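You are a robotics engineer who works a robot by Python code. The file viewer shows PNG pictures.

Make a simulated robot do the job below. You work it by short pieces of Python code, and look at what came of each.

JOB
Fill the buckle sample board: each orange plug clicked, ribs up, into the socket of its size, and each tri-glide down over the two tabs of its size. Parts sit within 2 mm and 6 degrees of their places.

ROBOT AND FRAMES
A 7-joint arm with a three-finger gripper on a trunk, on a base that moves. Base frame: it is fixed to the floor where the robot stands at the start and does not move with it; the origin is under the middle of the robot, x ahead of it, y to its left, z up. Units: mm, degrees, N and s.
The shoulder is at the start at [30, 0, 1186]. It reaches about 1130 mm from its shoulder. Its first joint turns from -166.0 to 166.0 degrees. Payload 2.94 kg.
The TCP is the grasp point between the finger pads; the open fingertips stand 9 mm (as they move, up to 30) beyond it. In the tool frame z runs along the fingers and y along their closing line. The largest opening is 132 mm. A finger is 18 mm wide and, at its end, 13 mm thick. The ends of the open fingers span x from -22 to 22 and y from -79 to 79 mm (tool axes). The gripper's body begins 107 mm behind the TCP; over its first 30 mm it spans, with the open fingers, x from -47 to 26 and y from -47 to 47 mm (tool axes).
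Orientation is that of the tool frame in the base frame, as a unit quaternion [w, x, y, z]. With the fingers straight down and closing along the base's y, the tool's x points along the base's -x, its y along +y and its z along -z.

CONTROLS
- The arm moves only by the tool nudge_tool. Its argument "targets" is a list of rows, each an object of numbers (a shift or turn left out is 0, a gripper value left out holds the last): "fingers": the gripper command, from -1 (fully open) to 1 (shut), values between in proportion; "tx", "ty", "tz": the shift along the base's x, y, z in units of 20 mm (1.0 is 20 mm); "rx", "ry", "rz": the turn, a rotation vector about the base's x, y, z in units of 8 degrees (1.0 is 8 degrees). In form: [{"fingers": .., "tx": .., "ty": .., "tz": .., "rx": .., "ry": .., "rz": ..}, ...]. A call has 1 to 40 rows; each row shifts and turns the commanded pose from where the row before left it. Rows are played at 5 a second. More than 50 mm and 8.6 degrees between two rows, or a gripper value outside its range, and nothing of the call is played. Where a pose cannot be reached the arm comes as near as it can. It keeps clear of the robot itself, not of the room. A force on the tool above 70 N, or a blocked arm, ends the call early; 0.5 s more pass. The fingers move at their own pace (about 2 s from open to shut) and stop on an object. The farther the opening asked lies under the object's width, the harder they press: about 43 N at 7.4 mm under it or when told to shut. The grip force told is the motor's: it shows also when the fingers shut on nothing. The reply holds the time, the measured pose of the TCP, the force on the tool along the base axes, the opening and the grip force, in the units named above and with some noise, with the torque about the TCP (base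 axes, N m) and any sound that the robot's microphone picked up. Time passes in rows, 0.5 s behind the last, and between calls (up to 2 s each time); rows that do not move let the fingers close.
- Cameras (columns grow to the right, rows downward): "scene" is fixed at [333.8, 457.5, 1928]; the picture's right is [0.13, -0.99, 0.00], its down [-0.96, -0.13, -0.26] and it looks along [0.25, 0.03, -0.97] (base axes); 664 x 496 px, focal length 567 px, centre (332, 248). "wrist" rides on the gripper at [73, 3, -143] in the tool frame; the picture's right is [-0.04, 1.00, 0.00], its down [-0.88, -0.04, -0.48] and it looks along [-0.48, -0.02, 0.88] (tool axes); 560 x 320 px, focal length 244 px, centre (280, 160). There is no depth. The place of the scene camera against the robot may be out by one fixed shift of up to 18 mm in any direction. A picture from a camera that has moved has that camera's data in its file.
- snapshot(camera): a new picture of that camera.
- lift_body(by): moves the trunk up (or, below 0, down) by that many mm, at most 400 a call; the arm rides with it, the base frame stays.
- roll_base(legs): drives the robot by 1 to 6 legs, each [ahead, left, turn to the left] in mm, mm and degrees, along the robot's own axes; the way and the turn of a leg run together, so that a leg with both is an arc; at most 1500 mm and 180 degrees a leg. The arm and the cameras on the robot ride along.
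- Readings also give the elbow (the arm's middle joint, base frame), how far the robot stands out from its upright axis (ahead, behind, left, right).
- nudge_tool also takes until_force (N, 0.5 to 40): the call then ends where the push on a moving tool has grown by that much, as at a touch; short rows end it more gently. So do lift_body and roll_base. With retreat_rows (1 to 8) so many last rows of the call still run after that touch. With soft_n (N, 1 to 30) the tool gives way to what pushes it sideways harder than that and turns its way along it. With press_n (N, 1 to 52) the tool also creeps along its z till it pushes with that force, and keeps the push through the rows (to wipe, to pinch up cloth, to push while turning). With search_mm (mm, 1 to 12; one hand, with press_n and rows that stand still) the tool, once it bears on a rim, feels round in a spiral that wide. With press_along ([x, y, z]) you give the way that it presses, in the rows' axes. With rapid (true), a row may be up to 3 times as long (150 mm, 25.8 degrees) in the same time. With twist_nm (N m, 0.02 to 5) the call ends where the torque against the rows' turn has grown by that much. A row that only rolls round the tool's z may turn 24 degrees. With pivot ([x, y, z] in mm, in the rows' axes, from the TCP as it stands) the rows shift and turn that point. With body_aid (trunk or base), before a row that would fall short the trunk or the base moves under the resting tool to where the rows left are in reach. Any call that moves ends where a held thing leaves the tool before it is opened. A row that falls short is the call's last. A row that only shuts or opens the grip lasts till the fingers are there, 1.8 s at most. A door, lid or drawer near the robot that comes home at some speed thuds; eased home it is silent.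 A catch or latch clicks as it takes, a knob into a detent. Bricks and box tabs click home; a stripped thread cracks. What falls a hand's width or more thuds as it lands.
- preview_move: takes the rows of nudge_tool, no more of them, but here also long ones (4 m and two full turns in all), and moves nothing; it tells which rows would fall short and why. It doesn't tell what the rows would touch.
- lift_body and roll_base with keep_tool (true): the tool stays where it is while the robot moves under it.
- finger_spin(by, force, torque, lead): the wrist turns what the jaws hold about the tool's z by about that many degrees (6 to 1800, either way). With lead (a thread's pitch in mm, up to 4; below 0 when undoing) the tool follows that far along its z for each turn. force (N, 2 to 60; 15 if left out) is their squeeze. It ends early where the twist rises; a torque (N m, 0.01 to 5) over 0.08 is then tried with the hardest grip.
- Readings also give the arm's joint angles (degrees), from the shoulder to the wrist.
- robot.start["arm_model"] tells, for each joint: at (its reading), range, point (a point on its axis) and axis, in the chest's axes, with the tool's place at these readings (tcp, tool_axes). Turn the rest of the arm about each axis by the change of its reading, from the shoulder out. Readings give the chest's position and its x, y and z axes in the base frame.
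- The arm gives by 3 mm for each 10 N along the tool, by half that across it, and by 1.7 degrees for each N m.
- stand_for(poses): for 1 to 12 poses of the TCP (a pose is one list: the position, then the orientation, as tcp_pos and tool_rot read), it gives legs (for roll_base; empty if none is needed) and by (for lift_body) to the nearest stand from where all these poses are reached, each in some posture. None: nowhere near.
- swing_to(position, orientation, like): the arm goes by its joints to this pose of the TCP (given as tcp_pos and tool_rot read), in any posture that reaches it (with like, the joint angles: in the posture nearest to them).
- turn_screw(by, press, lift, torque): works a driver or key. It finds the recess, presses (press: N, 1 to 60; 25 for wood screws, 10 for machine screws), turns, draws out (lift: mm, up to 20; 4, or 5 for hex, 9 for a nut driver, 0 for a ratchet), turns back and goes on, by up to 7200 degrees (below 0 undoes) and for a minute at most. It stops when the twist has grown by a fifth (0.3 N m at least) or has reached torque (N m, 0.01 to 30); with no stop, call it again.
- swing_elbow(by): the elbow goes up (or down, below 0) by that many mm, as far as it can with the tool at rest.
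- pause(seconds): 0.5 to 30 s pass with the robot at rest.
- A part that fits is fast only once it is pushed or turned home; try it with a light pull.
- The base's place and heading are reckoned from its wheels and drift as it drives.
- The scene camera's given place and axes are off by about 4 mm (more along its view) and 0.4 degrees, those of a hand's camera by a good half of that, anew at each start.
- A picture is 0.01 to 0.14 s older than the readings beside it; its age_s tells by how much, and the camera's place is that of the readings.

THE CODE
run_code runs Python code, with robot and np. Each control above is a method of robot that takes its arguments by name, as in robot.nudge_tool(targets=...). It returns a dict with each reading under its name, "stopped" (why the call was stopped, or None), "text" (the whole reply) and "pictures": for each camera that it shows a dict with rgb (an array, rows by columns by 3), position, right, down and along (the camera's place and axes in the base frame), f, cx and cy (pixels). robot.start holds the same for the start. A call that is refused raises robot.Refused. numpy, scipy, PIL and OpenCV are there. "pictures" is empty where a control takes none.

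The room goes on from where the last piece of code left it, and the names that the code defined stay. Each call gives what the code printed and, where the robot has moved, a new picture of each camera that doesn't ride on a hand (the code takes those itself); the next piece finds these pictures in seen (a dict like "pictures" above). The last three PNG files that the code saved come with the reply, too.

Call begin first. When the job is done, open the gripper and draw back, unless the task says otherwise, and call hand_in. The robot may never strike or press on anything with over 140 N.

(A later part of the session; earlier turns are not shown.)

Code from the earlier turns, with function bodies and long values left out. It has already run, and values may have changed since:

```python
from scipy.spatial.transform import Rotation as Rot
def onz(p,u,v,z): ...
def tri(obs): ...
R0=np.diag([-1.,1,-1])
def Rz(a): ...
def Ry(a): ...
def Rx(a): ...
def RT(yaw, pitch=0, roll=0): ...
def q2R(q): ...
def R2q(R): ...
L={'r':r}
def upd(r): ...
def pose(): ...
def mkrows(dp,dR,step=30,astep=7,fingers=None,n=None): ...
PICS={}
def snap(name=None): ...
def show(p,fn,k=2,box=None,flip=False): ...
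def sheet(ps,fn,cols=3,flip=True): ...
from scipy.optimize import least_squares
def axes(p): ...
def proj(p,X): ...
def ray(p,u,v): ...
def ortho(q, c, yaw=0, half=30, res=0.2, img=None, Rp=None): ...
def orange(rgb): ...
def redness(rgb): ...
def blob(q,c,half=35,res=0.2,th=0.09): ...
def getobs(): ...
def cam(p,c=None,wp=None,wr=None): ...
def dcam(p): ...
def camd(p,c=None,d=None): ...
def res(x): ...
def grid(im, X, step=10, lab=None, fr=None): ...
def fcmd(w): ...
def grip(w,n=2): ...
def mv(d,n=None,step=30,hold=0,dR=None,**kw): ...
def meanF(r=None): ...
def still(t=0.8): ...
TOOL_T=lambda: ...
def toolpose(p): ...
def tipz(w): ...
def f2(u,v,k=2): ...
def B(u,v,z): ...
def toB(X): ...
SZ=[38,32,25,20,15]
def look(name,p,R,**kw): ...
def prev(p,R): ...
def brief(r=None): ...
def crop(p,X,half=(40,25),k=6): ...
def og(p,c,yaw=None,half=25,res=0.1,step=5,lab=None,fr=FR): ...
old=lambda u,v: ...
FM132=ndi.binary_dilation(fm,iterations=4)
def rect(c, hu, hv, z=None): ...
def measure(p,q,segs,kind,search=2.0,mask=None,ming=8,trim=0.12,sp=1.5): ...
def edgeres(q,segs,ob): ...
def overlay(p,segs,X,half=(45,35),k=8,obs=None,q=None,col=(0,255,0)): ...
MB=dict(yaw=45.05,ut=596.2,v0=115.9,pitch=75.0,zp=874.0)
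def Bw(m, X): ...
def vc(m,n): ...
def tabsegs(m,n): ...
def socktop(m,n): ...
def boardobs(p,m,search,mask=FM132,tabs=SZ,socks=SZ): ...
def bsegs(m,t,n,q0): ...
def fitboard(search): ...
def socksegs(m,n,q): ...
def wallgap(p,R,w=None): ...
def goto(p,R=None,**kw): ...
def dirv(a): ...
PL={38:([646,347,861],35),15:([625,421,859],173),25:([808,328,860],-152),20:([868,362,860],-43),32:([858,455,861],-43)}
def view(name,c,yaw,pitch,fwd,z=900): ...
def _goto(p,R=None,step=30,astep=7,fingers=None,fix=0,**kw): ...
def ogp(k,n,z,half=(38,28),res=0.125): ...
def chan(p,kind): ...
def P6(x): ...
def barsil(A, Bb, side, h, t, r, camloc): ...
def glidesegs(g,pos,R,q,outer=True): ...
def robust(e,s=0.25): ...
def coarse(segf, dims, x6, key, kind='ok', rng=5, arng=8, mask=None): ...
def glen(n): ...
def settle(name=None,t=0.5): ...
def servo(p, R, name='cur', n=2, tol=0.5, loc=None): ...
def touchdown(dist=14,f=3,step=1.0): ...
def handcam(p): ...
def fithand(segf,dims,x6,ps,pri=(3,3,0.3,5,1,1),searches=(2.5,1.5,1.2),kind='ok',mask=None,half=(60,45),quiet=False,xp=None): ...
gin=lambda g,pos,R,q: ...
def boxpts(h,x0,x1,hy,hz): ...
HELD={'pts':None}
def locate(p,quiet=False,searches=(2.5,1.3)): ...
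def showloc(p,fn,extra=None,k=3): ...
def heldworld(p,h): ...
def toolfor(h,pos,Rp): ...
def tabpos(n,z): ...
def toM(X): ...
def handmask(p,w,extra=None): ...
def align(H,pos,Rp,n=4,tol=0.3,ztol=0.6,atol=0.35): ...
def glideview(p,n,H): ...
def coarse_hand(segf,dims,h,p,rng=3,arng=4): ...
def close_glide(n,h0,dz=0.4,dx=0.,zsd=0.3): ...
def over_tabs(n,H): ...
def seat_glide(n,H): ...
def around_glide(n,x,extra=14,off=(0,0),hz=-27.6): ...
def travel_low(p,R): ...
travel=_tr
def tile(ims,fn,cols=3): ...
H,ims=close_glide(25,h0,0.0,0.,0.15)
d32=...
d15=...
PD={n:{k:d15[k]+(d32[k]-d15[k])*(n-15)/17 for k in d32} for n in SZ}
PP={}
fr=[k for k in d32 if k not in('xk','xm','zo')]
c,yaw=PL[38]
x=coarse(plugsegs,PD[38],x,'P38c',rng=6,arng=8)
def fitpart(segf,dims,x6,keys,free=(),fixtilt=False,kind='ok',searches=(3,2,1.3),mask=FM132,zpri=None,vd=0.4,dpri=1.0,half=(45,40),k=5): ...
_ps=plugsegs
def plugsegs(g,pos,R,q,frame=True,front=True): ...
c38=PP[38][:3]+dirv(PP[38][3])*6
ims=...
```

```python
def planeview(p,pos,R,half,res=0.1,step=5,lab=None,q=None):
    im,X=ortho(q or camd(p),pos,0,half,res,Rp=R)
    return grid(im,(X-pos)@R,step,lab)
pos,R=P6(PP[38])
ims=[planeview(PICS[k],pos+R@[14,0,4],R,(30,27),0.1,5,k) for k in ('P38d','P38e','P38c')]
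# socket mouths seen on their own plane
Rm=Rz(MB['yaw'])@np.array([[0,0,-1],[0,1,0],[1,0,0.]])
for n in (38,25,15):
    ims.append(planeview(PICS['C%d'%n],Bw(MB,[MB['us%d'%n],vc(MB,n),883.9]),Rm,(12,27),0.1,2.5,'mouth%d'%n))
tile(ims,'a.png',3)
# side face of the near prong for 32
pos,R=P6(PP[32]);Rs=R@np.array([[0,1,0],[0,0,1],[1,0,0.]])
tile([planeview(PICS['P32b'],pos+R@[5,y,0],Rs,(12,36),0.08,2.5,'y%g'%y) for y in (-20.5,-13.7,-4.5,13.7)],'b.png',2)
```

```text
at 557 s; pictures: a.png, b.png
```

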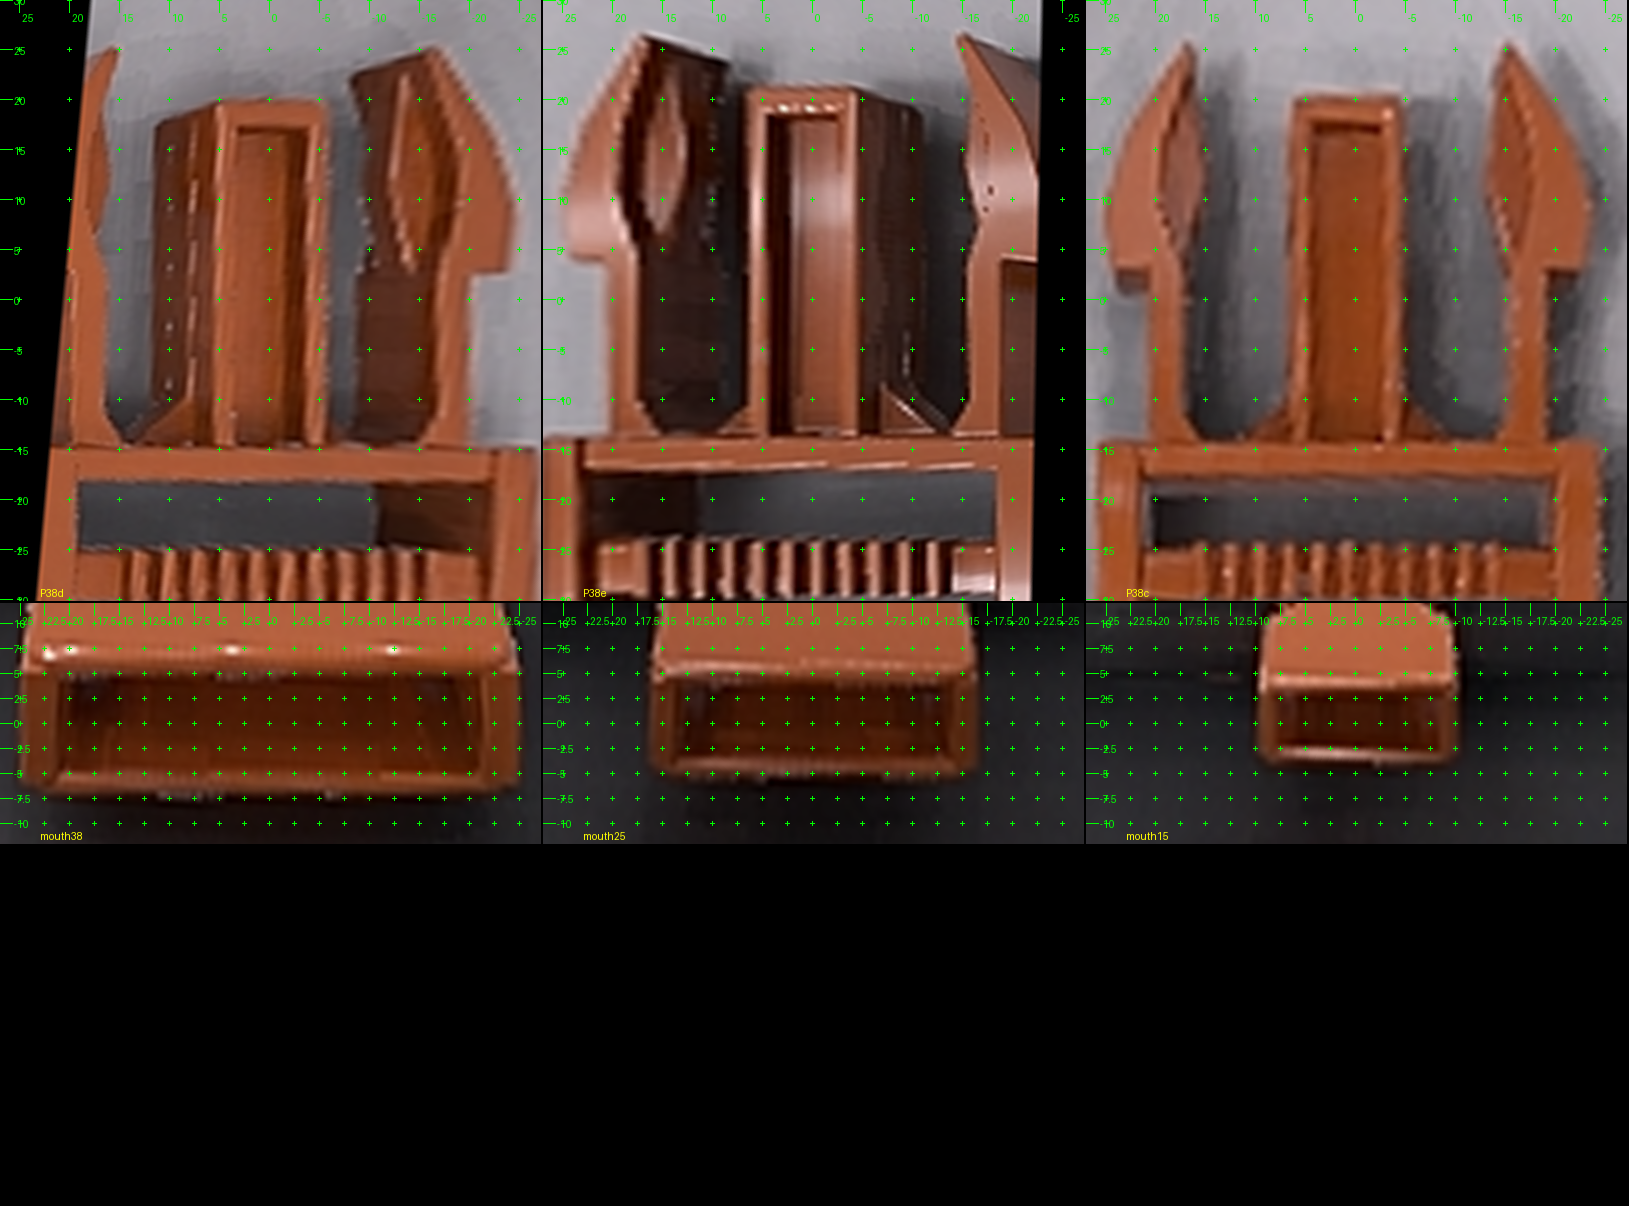

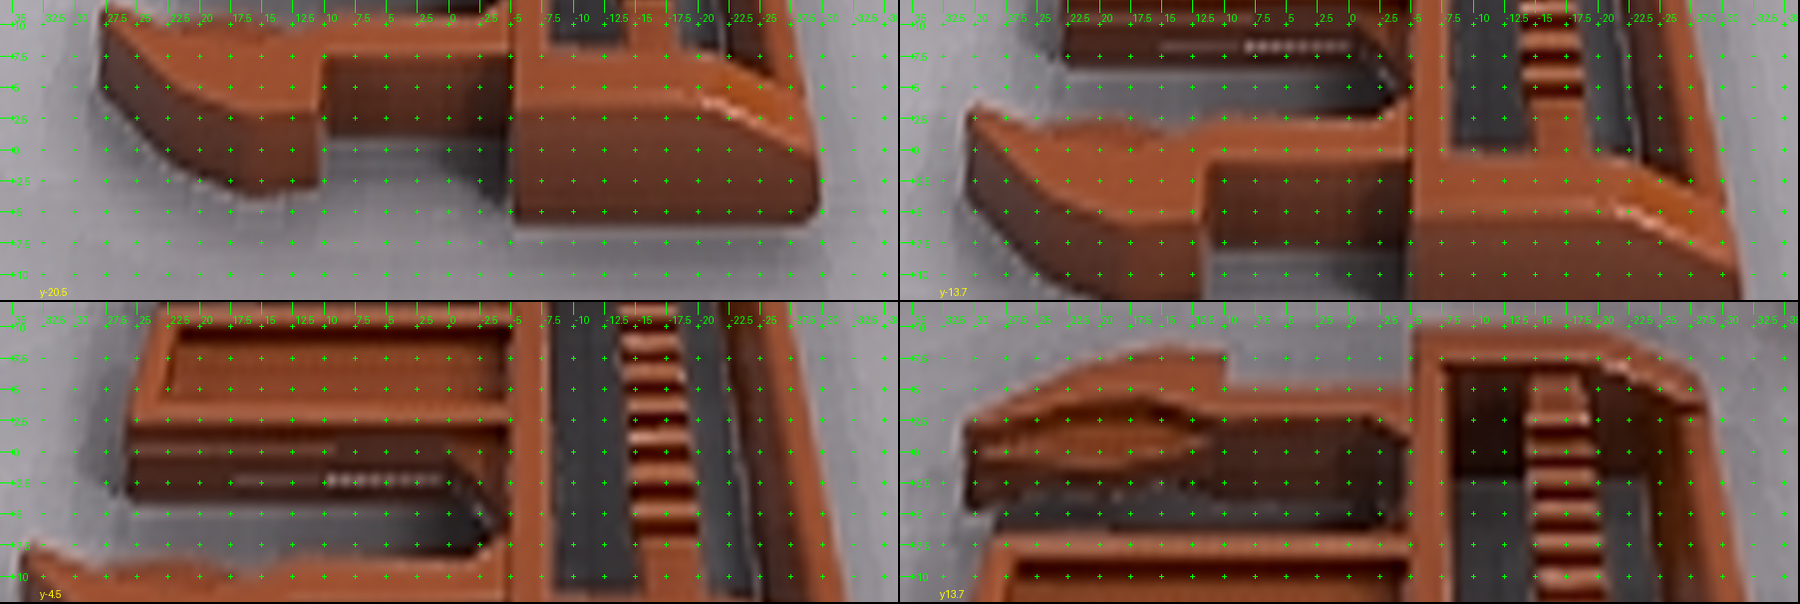

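```python
PD[32].update(Lf=25.1,Wf=20.9,Tf=5.2,ao=16.5,ai=13.8,xb=15.4,bo=20.1,ym=18.4,xt=36.,yt=13.7,tw=4.6,xc=30.7,Ta=3.6,Tc=3.3,Tt=3.5)
PD[38].update(Lf=27.9,Wf=25.0,Tf=5.7,ao=20.0,ai=16.8,xb=17.4,bo=24.3,ym=22.0,xt=40.1,yt=15.9,tw=5.5,xc=34.4,Ta=4.0,Tc=3.6,Tt=3.9)
FLOOR=855.2
def hfloor(w): return -(tipz(w)+0.2)
def around_plug(n,x,back,extra=12,offy=0.):
    g=PD[n];w=2*g['Wf']+extra;grip(w)
    c=np.r_[x[:2],0]+Rz(x[3])@[-back,offy,0]
    travel([c[0],c[1],912],RT(x[3]))
    p=servo([c[0],c[1],904],RT(x[3]),n=1,tol=0.8);t,_=toolpose(p)
    h=coarse_hand(plugsegs,g,[back,-offy,FLOOR+g['Tf']-t[2],0,0,2.45],p)
    h,im=fithand(plugsegs,g,h,p,pri=(3,3,.3,5,.1,.1),kind='rn')
    e=Rz(x[3])@[h[0]-back,h[1]+offy,0]
    if np.linalg.norm(e)>0.6 or abs(h[3])>0.7: mv(e,n=2,dR=Rz(h[3]))
    ok=touchdown(24);p=settle('cur');brief();t,_=toolpose(p);print('touch',ok,t.round(2))
    h=coarse_hand(plugsegs,g,[back,-offy,hfloor(w)+g['Tf'],0,0,2.45],p)
    h,im=fithand(plugsegs,g,h,p,pri=(3,3,.2,5,.1,.1),kind='rn',half=(75,60))
    return h,im
h0,im=around_plug(38,PP[38],19);tile([im],'a.png',1)
```

```text
hand [ 19.09  -0.36 -43.08   0.01   0.02   2.53] sd [0.13 0.04 0.2  0.14 0.1  0.09] n 111 rms 0.77
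t 567.6 p [630.4, 333.0, 883.1] B [ 681.  -210.9  883.1] ypr [39.8  0.   0.1] F [-0.7, 0.1, 0.9] T [0.04, 0.05, 0.01] w 61.6 g 0.4 ['mean force: [0.25, 0.48, 0.53]']
touch True [630.5  332.6  882.71]
hand [ 18.82   0.39 -22.76   0.     0.03   2.51] sd [0.12 0.05 0.15 0.15 0.1  0.09] n 115 rms 0.88
at 568 s; pictures: scene, a.png
```

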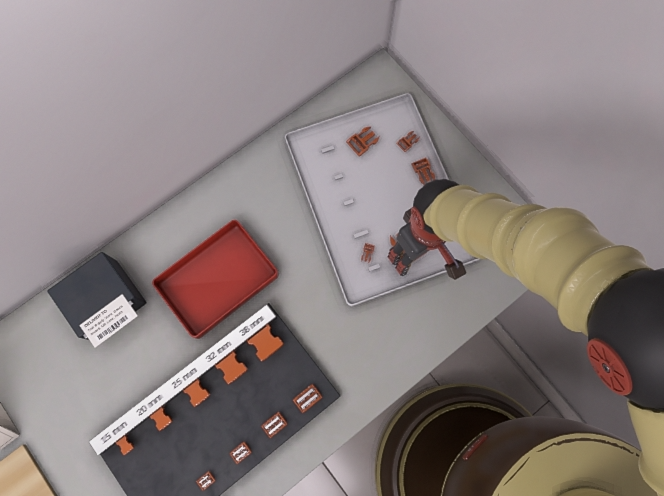

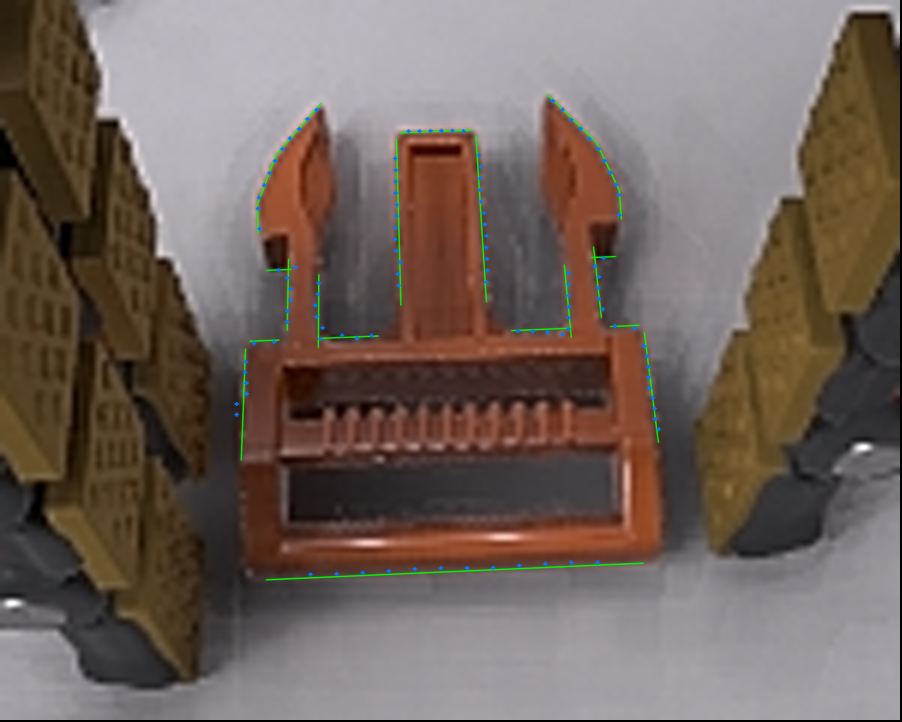

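```python
pin=lambda g,pos,R,q: plugsegs(g,pos,R,q,frame=False)
def close_plug(n,h0,dz,w=0):
    g=PD[n];h=np.array(h0)
    if dz: mv([0,0,dz]);h[2]-=dz
    pa=[settle(),snap()]
    h,i0=fithand(pin,g,h,pa,pri=(3,3,.1,5,.1,.1),kind='rn',half=(75,60))
    grip(max(0,2*g['Wf']-9),3);brief();p1=settle()
    h1,i1=fithand(pin,g,h*[1,0,1,0,1,1],p1,pri=(3,3,.05,5,.1,.1),kind='rn',half=(75,60))
    mv([0,0,25],n=5);p2=settle();brief()
    H,im=fithand(pin,g,h1,[p2,snap()],pri=(3,3,.05,5,.1,.1),kind='rn',half=(75,60))
    fithand(pin,g,h,pa,pri=(3,3,3,5,3,3),kind='rn');fithand(pin,g,H,p2,pri=(3,3,3,5,3,3),kind='rn')
    HELD['pts']=boxpts(H,-g['Lf']-1,g['xt']+1,g['Wf']+1,g['Tf']+.5)
    PICS['pre%d'%n]=pa[0];PICS['cl%d'%n]=p1;PICS['up%d'%n]=p2
    return H,[i0,im]
H,ims=close_plug(38,h0,0.9);tile(ims,'a.png',2)
```

```text
hand [ 17.77  -0.07 -23.69   0.39   0.08   2.54] sd [0.08 0.07 0.09 0.2  0.1  0.09] n 204 rms 0.88
t 571.0 p [630.1, 332.6, 883.8] B [ 680.5 -211.   883.8] ypr [39.8  0.2 -0.1] F [0.7, -0.5, 2.5] T [-0.04, -0.03, 0.0] w 50.1 g 36.2 ['mean force: [0.35, -0.58, 1.7]']
hand [ 18.41  -0.2  -23.71   0.23   0.1    2.64] sd [0.06 0.07 0.05 0.21 0.1  0.09] n 101 rms 0.88
t 573.4 p [631.4, 332.2, 907.9] B [ 681.2 -212.2  907.9] ypr [39.8  0.3 -0.1] F [0.0, 0.3, 0.4] T [0.0, -0.01, 0.0] w 50.1 g 36.4 ['mean force: [-0.24, 0.0, -0.16]']
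hand [ 18.27   0.05 -23.74  -0.24   0.1    2.66] sd [0.08 0.08 0.05 0.23 0.1  0.09] n 198 rms 0.93
hand [ 18.07  -0.07 -24.     0.27   1.17   2.62] sd [0.22 0.08 0.39 0.22 0.37 0.34] n 204 rms 0.87
hand [ 19.49  -0.11 -26.33   0.25  -0.43   0.43] sd [0.23 0.08 0.38 0.21 0.38 0.34] n 102 rms 0.82
at 573 s; pictures: scene, a.png
```

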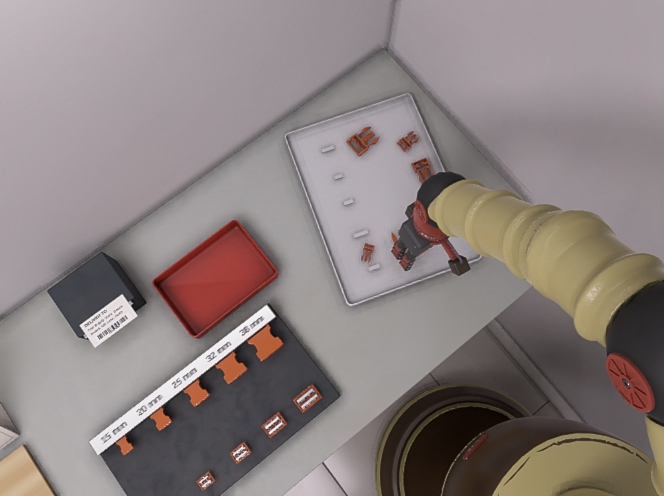

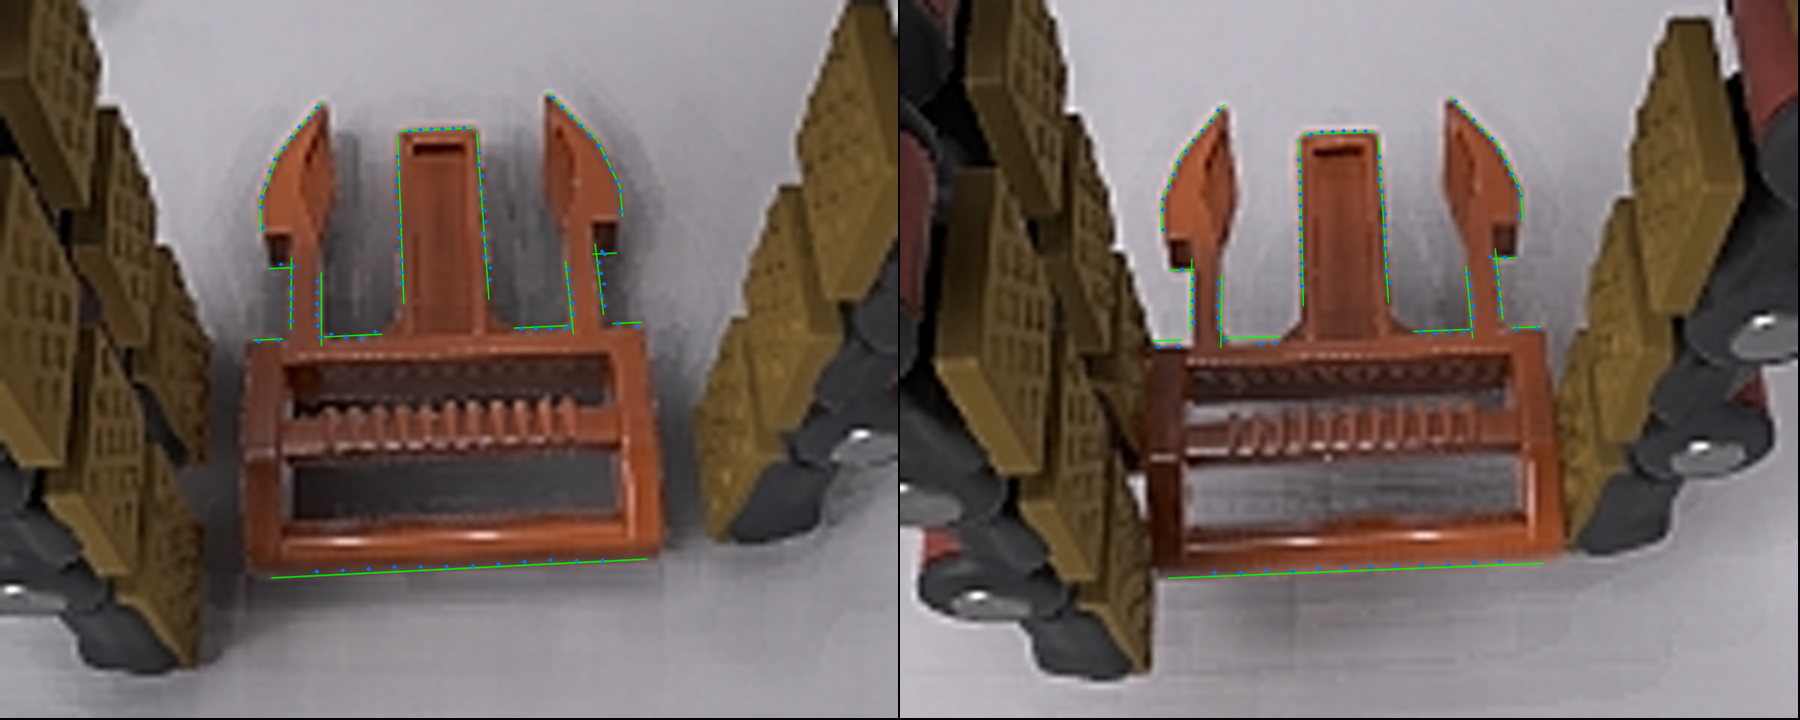

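```python
ZS=883.9
def sockpos(n,gap,dz=0,dv=0): return Bw(MB,[MB['us%d'%n]-gap,vc(MB,n)+MB['sv%d'%n]+dv,ZS+dz])
RB=Rz(MB['yaw'])
def FB(): return meanF()@RB
def plugstate(p,n,H):
    pos,R=heldworld(p,H);e=Rot.from_matrix(RB.T@R).as_euler('ZXY',degrees=True)
    return (pos-sockpos(n,0))@RB,e
def plugview(p,n,H,half=(70,60),k=6):
    pos,R=heldworld(p,H);q=camd(p);c=pos+R@[PD[n]['xt']*.4,0,0]
    return [overlay(p,list(pin(PD[n],pos,R,q))+list(socksegs(MB,n,q))+list(socktop(MB,n)),c,half,k),overlay(p,[],c,half,k)]
def probe(n,H,xs,up=3.0):
    g=PD[n];out=[];st=(MB['st%d'%n]-MB['sb%d'%n])/2
    for xx in xs:
        dz=st+g['Ta']-xx*np.sin(np.radians(up))
        t,Rt=toolfor(H,sockpos(n,xx,dz+3.5),RB@Ry(-up))
        goto(t,Rt,step=10)
        p=align(H,sockpos(n,xx,dz+3.0),RB@Ry(-up),n=1,tol=0.8,ztol=1.0)
        ok=touchdown(7,2.0,0.45)
        mv([0,0,-0.7]);p=settle('cur',0.8);locate(p,quiet=True);F=FB()
        pos,R=heldworld(p,H);E=R.T@(sockpos(n,0,st)-pos)
        print('probe',xx,ok,'F',F.round(1),'edge in plug frame',E.round(2),'expected z',-g['Ta']);out.append(E)
        mv([0,0,4.5],n=2)
    return np.array(out),p
n=38
t,Rt=toolfor(H,sockpos(n,36,20),RB@Ry(-3))
travel(t,Rt,z=955)
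p=settle('cur');locate(p);print(plugstate(p,n,H));showloc(p,'b.png',pin(PD[n],*heldworld(p,H),camd(p)))
E,p=probe(38,H,[35,12]);tile(plugview(p,n,H),'a.png',2)
```

```text
loc [-0.33  0.56  0.43 -0.05  0.01  0.04] sd [0.14 0.11 0.15] n 206 rms 0.54
(array([-35.8765,  -2.356 ,  20.1639]), array([-0.2332, -0.2611, -3.0937]))
 err [-0.54  0.63  0.83] ang [-0.02  0.31 -0.27] d [-0.12  0.29  1.25] F [-0.02 -0.34  0.2 ]
probe 35 True F [-0.5 -0.   1.5] edge in plug frame [34.66 -0.03 -4.47] expected z -4.0
 err [-0.07  2.   -1.14] ang [-0.22 -0.18 -0.27] d [ 0.16 -0.56  0.32] F [-0.26  0.2   0.09]
 err [ 0.23 -0.13  0.65] ang [0.13 0.06 0.25] d [0.17 0.33 0.66] F [ 0.26 -0.48 -0.5 ]
probe 12 True F [-0.3  0.1  0.7] edge in plug frame [11.71  0.03 -4.39] expected z -4.0
at 592 s; pictures: scene, b.png, a.png
```

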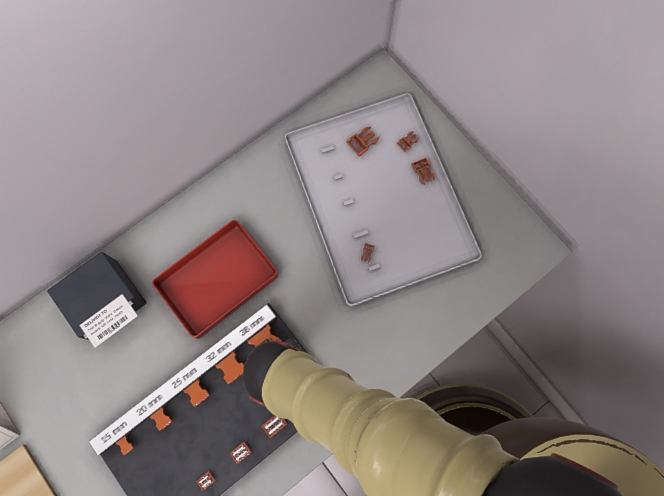

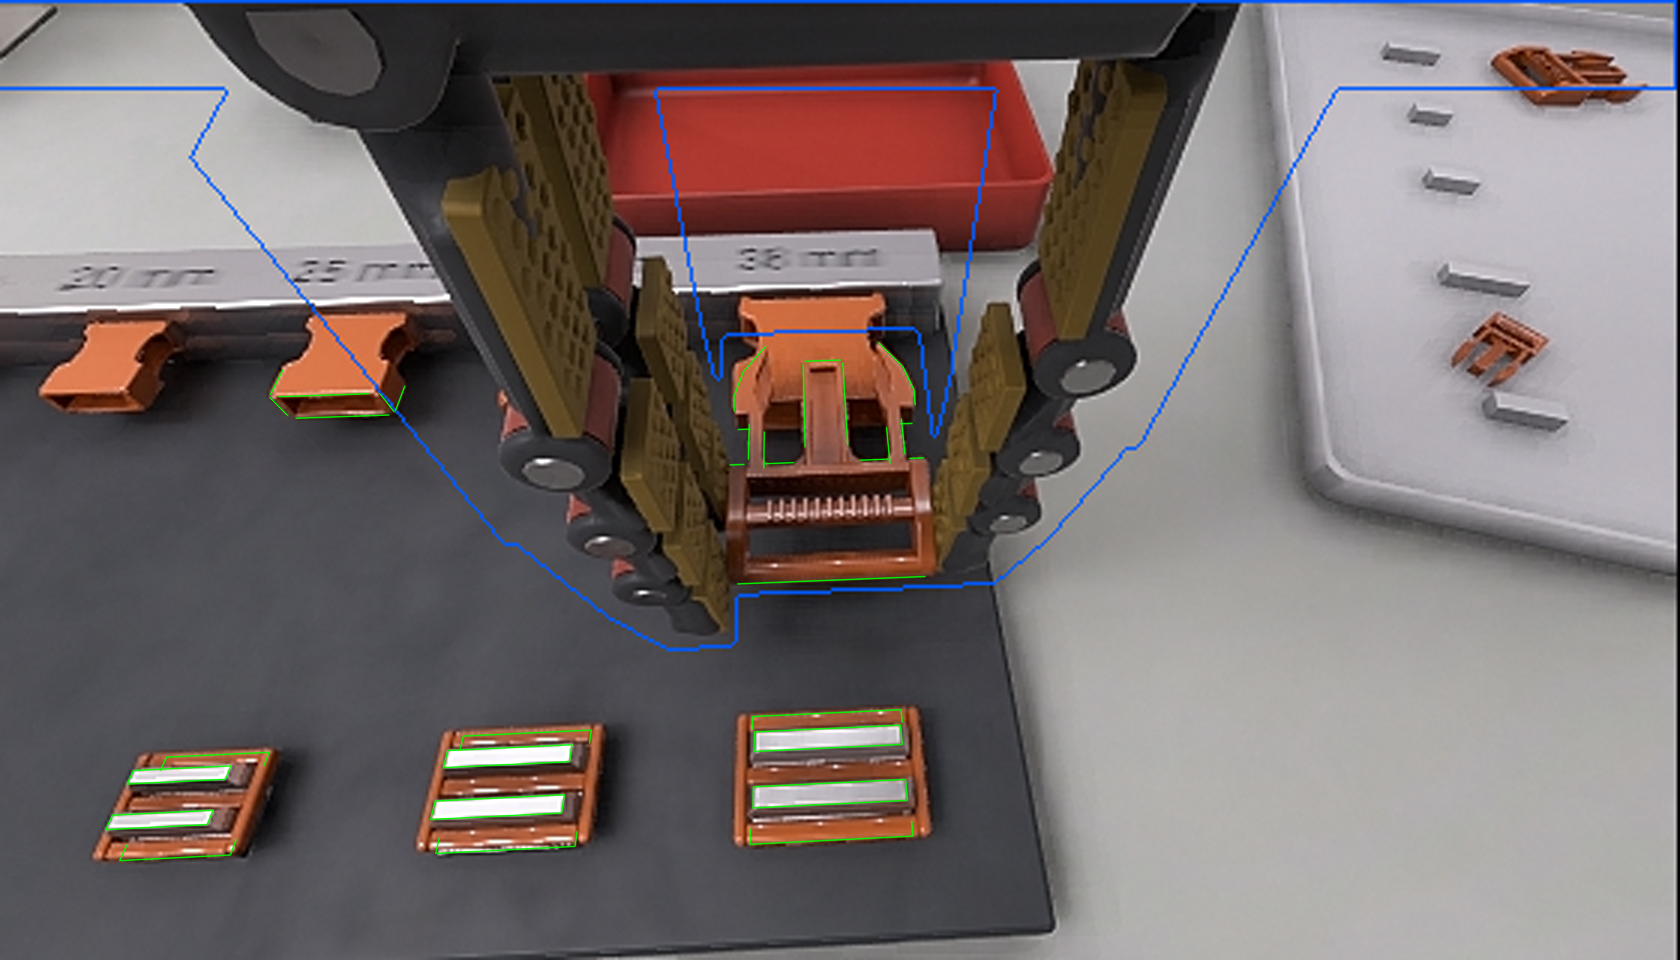

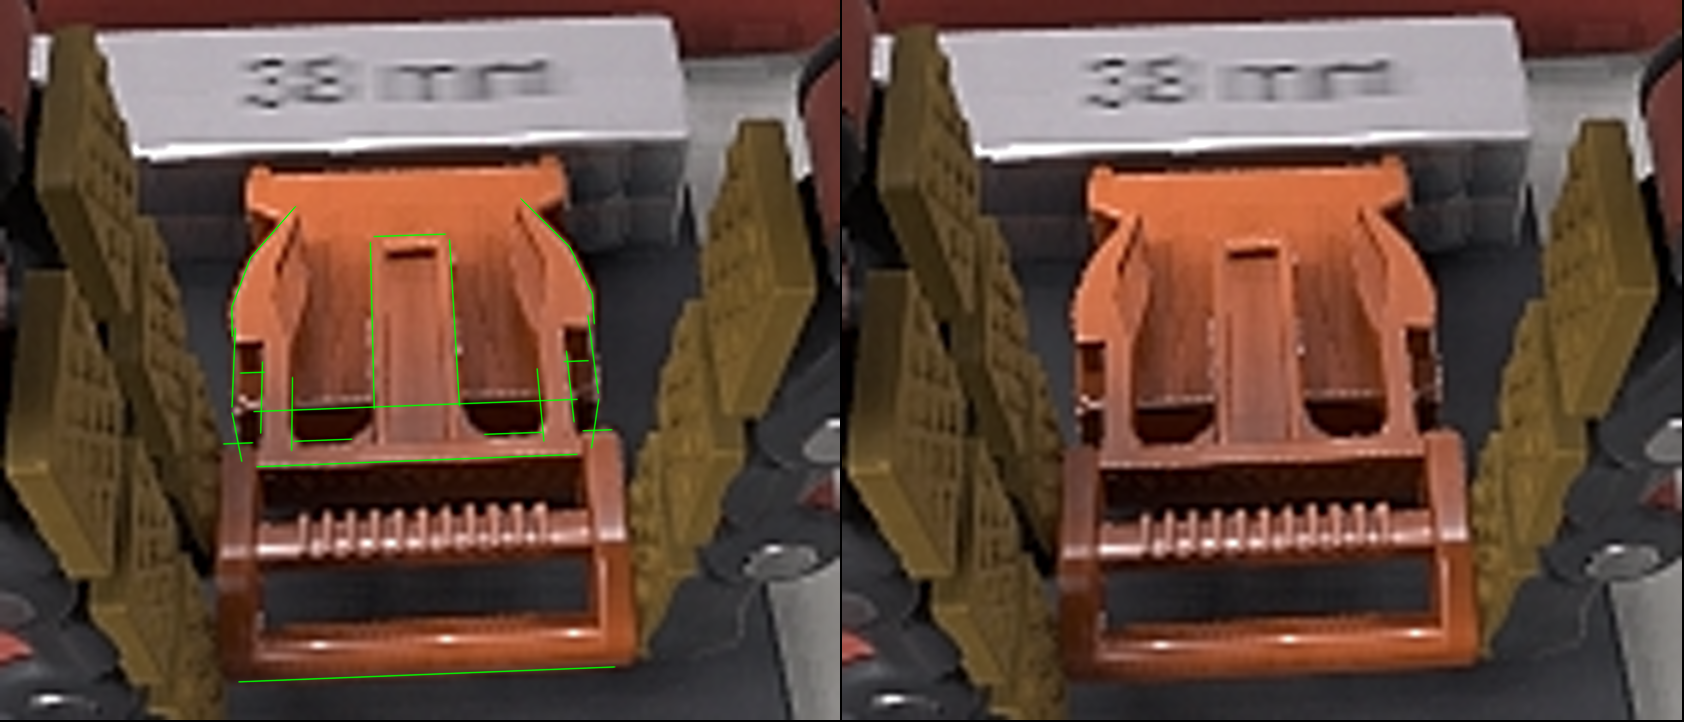

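```python
H[2]-=0.25
def before_mouth(n,H):
    g=PD[n];gap=g['xt']+2.5
    p=settle('cur');locate(p,quiet=True);x,e=plugstate(p,n,H)
    if x[2]>4:
        t,Rt=toolfor(H,sockpos(n,gap+3,x[2]),RB);goto(t,Rt,step=10)
    t,Rt=toolfor(H,sockpos(n,gap+2,0),RB);goto(t,Rt,step=6)
    return align(H,sockpos(n,gap+1,0),RB,n=5,tol=0.4,ztol=0.25)
def push(d,f=None,step=0.7,dv=0,dz=0):
    kw={} if f is None else dict(until_force=f)
    r=mv(RB@[d,dv,dz],n=max(1,int(np.ceil(abs(d)/step))),**kw)
    ex=[l for l in r['text'].split('\n') if not l.startswith(('clock','tcp_pos','tool_rot','wrist_force','torque','width','grip_force','joint','elbow','trunk','robot x','stands','chest','stops so','mean force'))]
    if ex: print('   ',ex)
    return r
def state(n,H):
    p=settle('cur',0.6);locate(p,quiet=True);x,e=plugstate(p,n,H)
    ex=[l for l in L['r']['text'].split('\n') if 'sound' in l or 'click' in l]
    print('gap %.2f dv %.2f dz %.2f'%(-x[0],x[1],x[2]),'ang',e.round(1),'F',FB().round(1),'T',(np.array(L['r']['torque'])@RB).round(2),'w',L['r']['width'],ex or '')
    return p,x
p=before_mouth(38,H);ims=plugview(p,38,H)
push(9,3);p,x=state(38,H)
tile(ims+plugview(p,38,H),'a.png',2)
```

```text
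err [-1.71 -0.33 -0.57] ang [-0.34  0.05 -0.27] d [0.21 0.28 0.75] F [-0.03  0.17 -0.05]
 err [-0.16 -0.34  0.72] ang [ 0.09 -0.25 -0.25] d [ 0.34 -0.06  1.03] F [-0.11 -0.24  0.  ]
 err [-0.46  0.17 -0.02] ang [0.11 0.29 0.22] d [0.11 0.04 0.52] F [-0.03 -0.06 -0.38]
 err [ 0.16 -0.18 -0.39] ang [-0.1  -0.19  0.24] d [ 0.29  0.47 -0.5 ] F [ 0.32 -0.19 -0.13]
 err [ 0.13 -0.2  -0.42] ang [-0.09 -0.18  0.23] d [ 0.28  0.44 -0.45] F [0.01 0.04 0.  ]
 err [0.45 0.38 0.34] ang [-0.07 -0.21  0.23] d [ 0.54  0.16 -0.2 ] F [-0.14  0.48 -0.18]
gap 34.71 dv 0.38 dz -0.73 ang [-0.2  0.1  0.2] F [ 0.1  0.3 -0. ] T [-0.02  0.01  0.  ] w 50.1
at 604 s; pictures: scene, a.png
```

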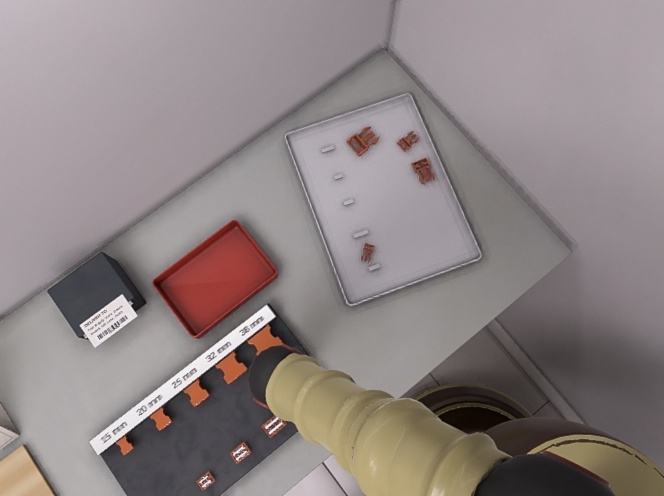

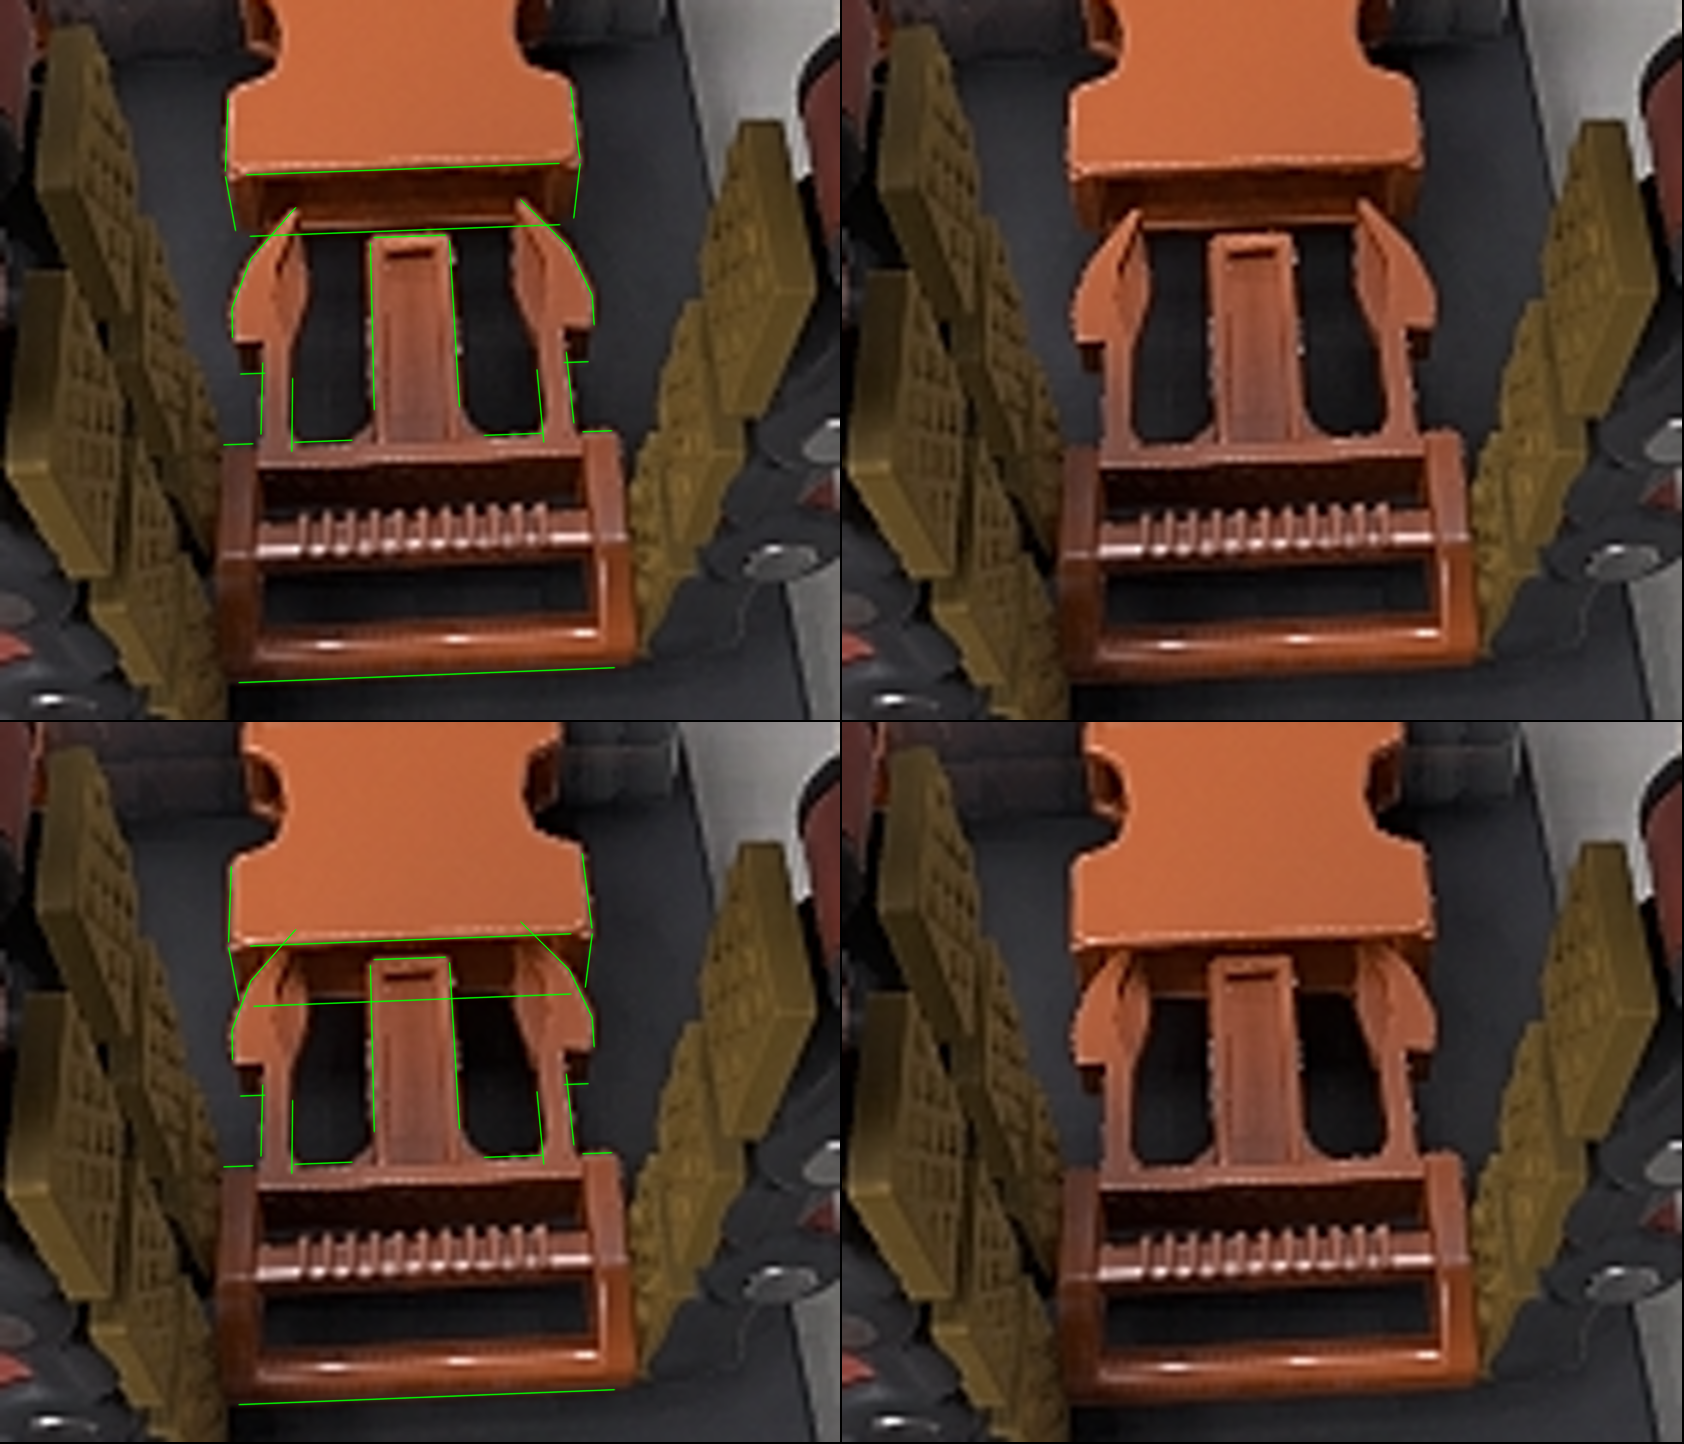

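```python
def insert(n,H,x,stopgap,step=3.0,fmax=30):
    for i in range(25):
        gap=-x[0]
        if gap<stopgap+0.5: break
        F=FB();d=min(step,gap-stopgap)
        dz=np.clip(-0.5*x[2],-.4,.4) if abs(F[2])<1.5 else np.clip(F[2]/3.3*0.6,-.5,.5)
        dv=np.clip(-0.5*x[1],-.4,.4) if abs(F[1])<1.5 else np.clip(F[1]/6.7*0.6,-.5,.5)
        push(d,None,1.0,dv,dz);p,x=state(n,H)
        if -FB()[0]>fmax: print('high force');break
    return p,x
p,x=insert(38,H,x,22-H[0]+1.8)
tile(plugview(p,38,H),'a.png',2)
```

```text
gap 32.54 dv -0.26 dz -0.07 ang [-0.2  0.1  0.2] F [-0.7  0.4 -0.2] T [0.02 0.02 0.02] w 50.1 
gap 29.06 dv -0.70 dz 0.06 ang [-0.2  0.1  0.4] F [-3.   1.3 -0.4] T [0.06 0.08 0.09] w 50.1 
gap 27.43 dv -0.37 dz -0.67 ang [-0.2  0.1  0.4] F [-4.2  0.7  0.6] T [-0.    0.03  0.01] w 50.1 
gap 25.68 dv -0.42 dz -0.49 ang [-0.2  0.1  0.5] F [-7.6  0.8  1.8] T [0.04 0.1  0.02] w 50.1 
gap 23.94 dv -0.48 dz -0.30 ang [-0.2  0.1  0.8] F [-10.    1.2   0.7] T [0.06 0.18 0.  ] w 50.1 
gap 17.20 dv 0.01 dz 0.38 ang [-0.3  0.1  0.4] F [-4.4 -0.3 -0.3] T [ 0.01  0.06 -0.05] w 50.1 
gap 15.13 dv 0.05 dz 0.32 ang [-0.3  0.1  0.5] F [-5.  -0.8  0.2] T [-0.06  0.13  0.  ] w 50.1 
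gap 11.45 dv -0.05 dz -0.59 ang [-0.3  0.1  0.4] F [-3.9 -0.2  0.3] T [-0.02  0.06 -0.04] w 50.1 
gap 9.79 dv 0.06 dz -0.62 ang [-0.3  0.   0.5] F [-5.3 -1.3  0.8] T [ 0.01  0.07 -0.07] w 50.1 
gap 6.57 dv -0.14 dz -0.30 ang [-0.2  0.1  0.6] F [-4.9  0.5 -0.7] T [ 0.03  0.11 -0.01] w 50.1 
gap 5.52 dv 0.02 dz 0.00 ang [-0.3 -0.   0.6] F [-5.  -0.6 -0.5] T [ 0.01  0.16 -0.01] w 50.1
at 621 s; pictures: scene, a.png
```

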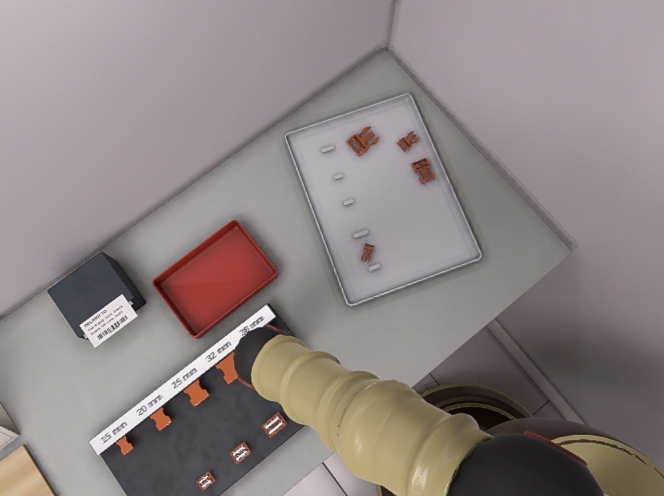

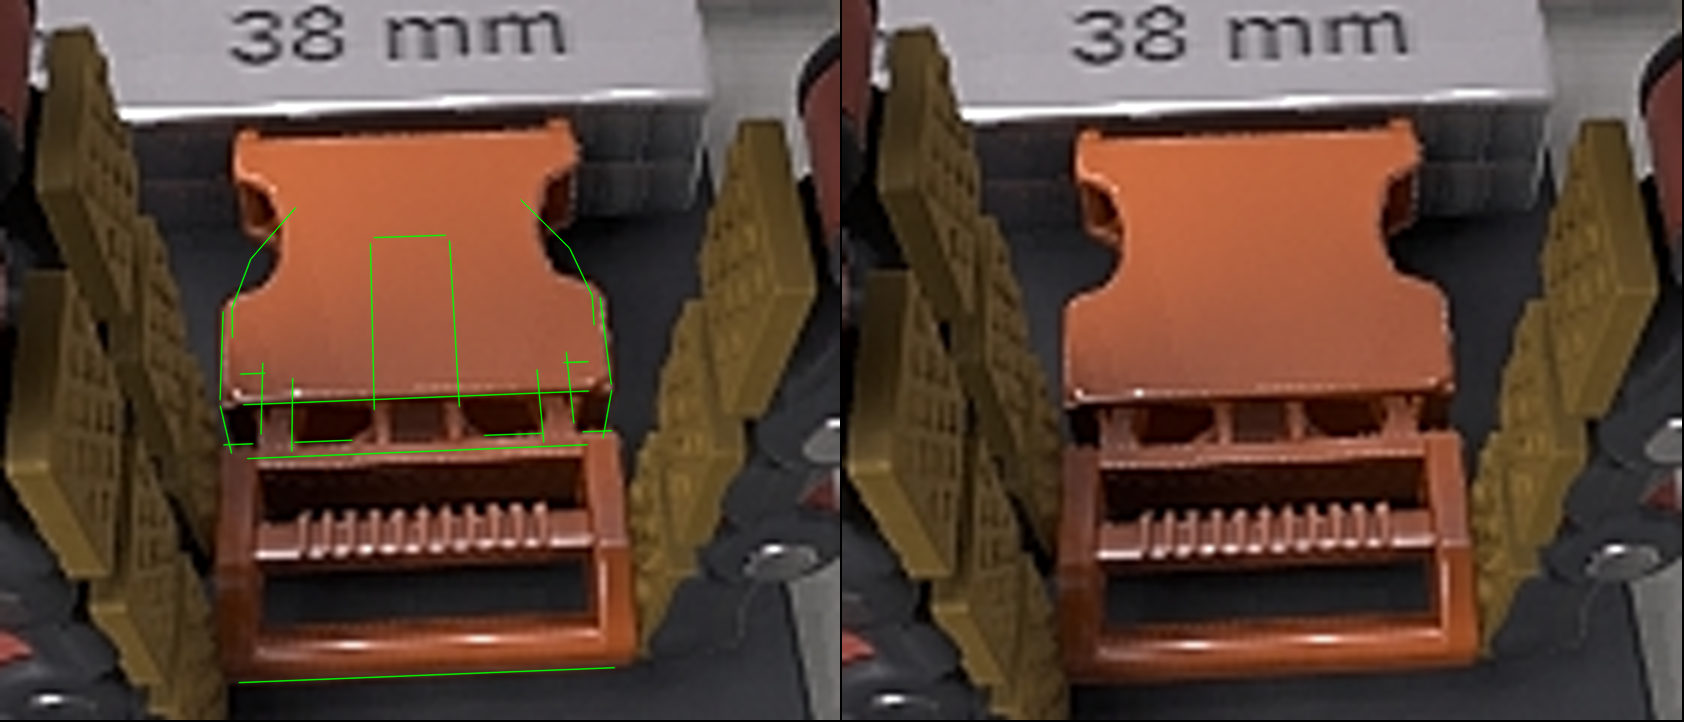

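```python
def regrip(n,H,newx):
    g=PD[n];F=FB()
    mv(RB@[F[0]/4.5,0,0]);print('unloaded',(still(0.6)@RB).round(1))
    p=settle('cur');locate(p,quiet=True);pos,R=heldworld(p,H)
    grip(2*g['Wf']+7);mv(RB@[-(newx-H[0]),0,0],n=3)
    p=settle('cur');locate(p,quiet=True);ims=plugview(p,n,H)[1:]
    grip(max(0,2*g['Wf']-9),3);brief()
    p=settle('cur');locate(p,quiet=True)
    t,Rt=toolpose(p);Hh=Rt@R0;H2=np.array(H);H2[:3]=Hh.T@(pos-t);H2[1]=H[1];print('new H',H2.round(2))
    HELD['pts']=boxpts(H2,-g['Lf']-1,g['xt']+1,g['Wf']+1,g['Tf']+.5)
    return H2,ims+plugview(p,n,H2)[:1]
H2,ims=regrip(38,H,25.5)
p,x=state(38,H2)
for i in range(8):
    push(1.5,None,0.5);p,x=state(38,H2)
    if -FB()[0]>14: break
tile(ims+plugview(p,38,H2),'a.png',2)
```

```text
unloaded [-1.3 -0.7 -2.9]
t 626.9 p [389.2, 554.6, 906.2] B [667.5 116.4 906.2] ypr [45.2 -0.2 -2.5] F [0.0, -1.1, 1.0] T [-0.09, 0.06, -0.04] w 50.2 g 41.8 ['mean force: [-0.12, -0.44, -0.02]']
new H [ 25.17   0.05 -24.65  -0.24   0.1    2.66]
gap 5.23 dv 0.25 dz 0.43 ang [ 0.1 -0.1  0.1] F [-1.4 -1.   0.2] T [-0.01  0.07 -0.04] w 50.2 
gap 4.71 dv 0.28 dz 0.40 ang [ 0.1 -0.2  0.2] F [-4.  -0.8 -0.2] T [-0.01  0.1  -0.04] w 50.2 
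gap 3.74 dv 0.08 dz 0.22 ang [ 0.1 -0.2  0.2] F [-5.1  0.1  0.3] T [-0.   0.1  0. ] w 50.2 
gap 2.49 dv 0.20 dz 0.00 ang [ 0.1 -0.2  0.2] F [-5.4 -0.5  1.1] T [-0.01  0.12 -0.04] w 50.2 
    ['heard: snap']
gap 0.07 dv 0.02 dz -0.08 ang [ 0.2 -0.2  0.2] F [-4.8 -1.1  1.2] T [-0.04  0.09  0.06] w 50.2 
gap 0.09 dv 0.10 dz -0.23 ang [ 0.3 -0.4  0.4] F [-7.9 -1.5  0. ] T [-0.14  0.07  0.24] w 50.2 
gap 0.08 dv 0.08 dz -0.35 ang [ 0.3 -0.4  0.7] F [-13.1   0.7   3.1] T [-0.11  0.19  0.28] w 50.2 
gap 0.06 dv 0.11 dz -0.40 ang [ 0.4 -0.3  0.9] F [-16.9   1.1   4.5] T [-0.12  0.28  0.24] w 50.2
at 637 s; pictures: scene, a.png
```

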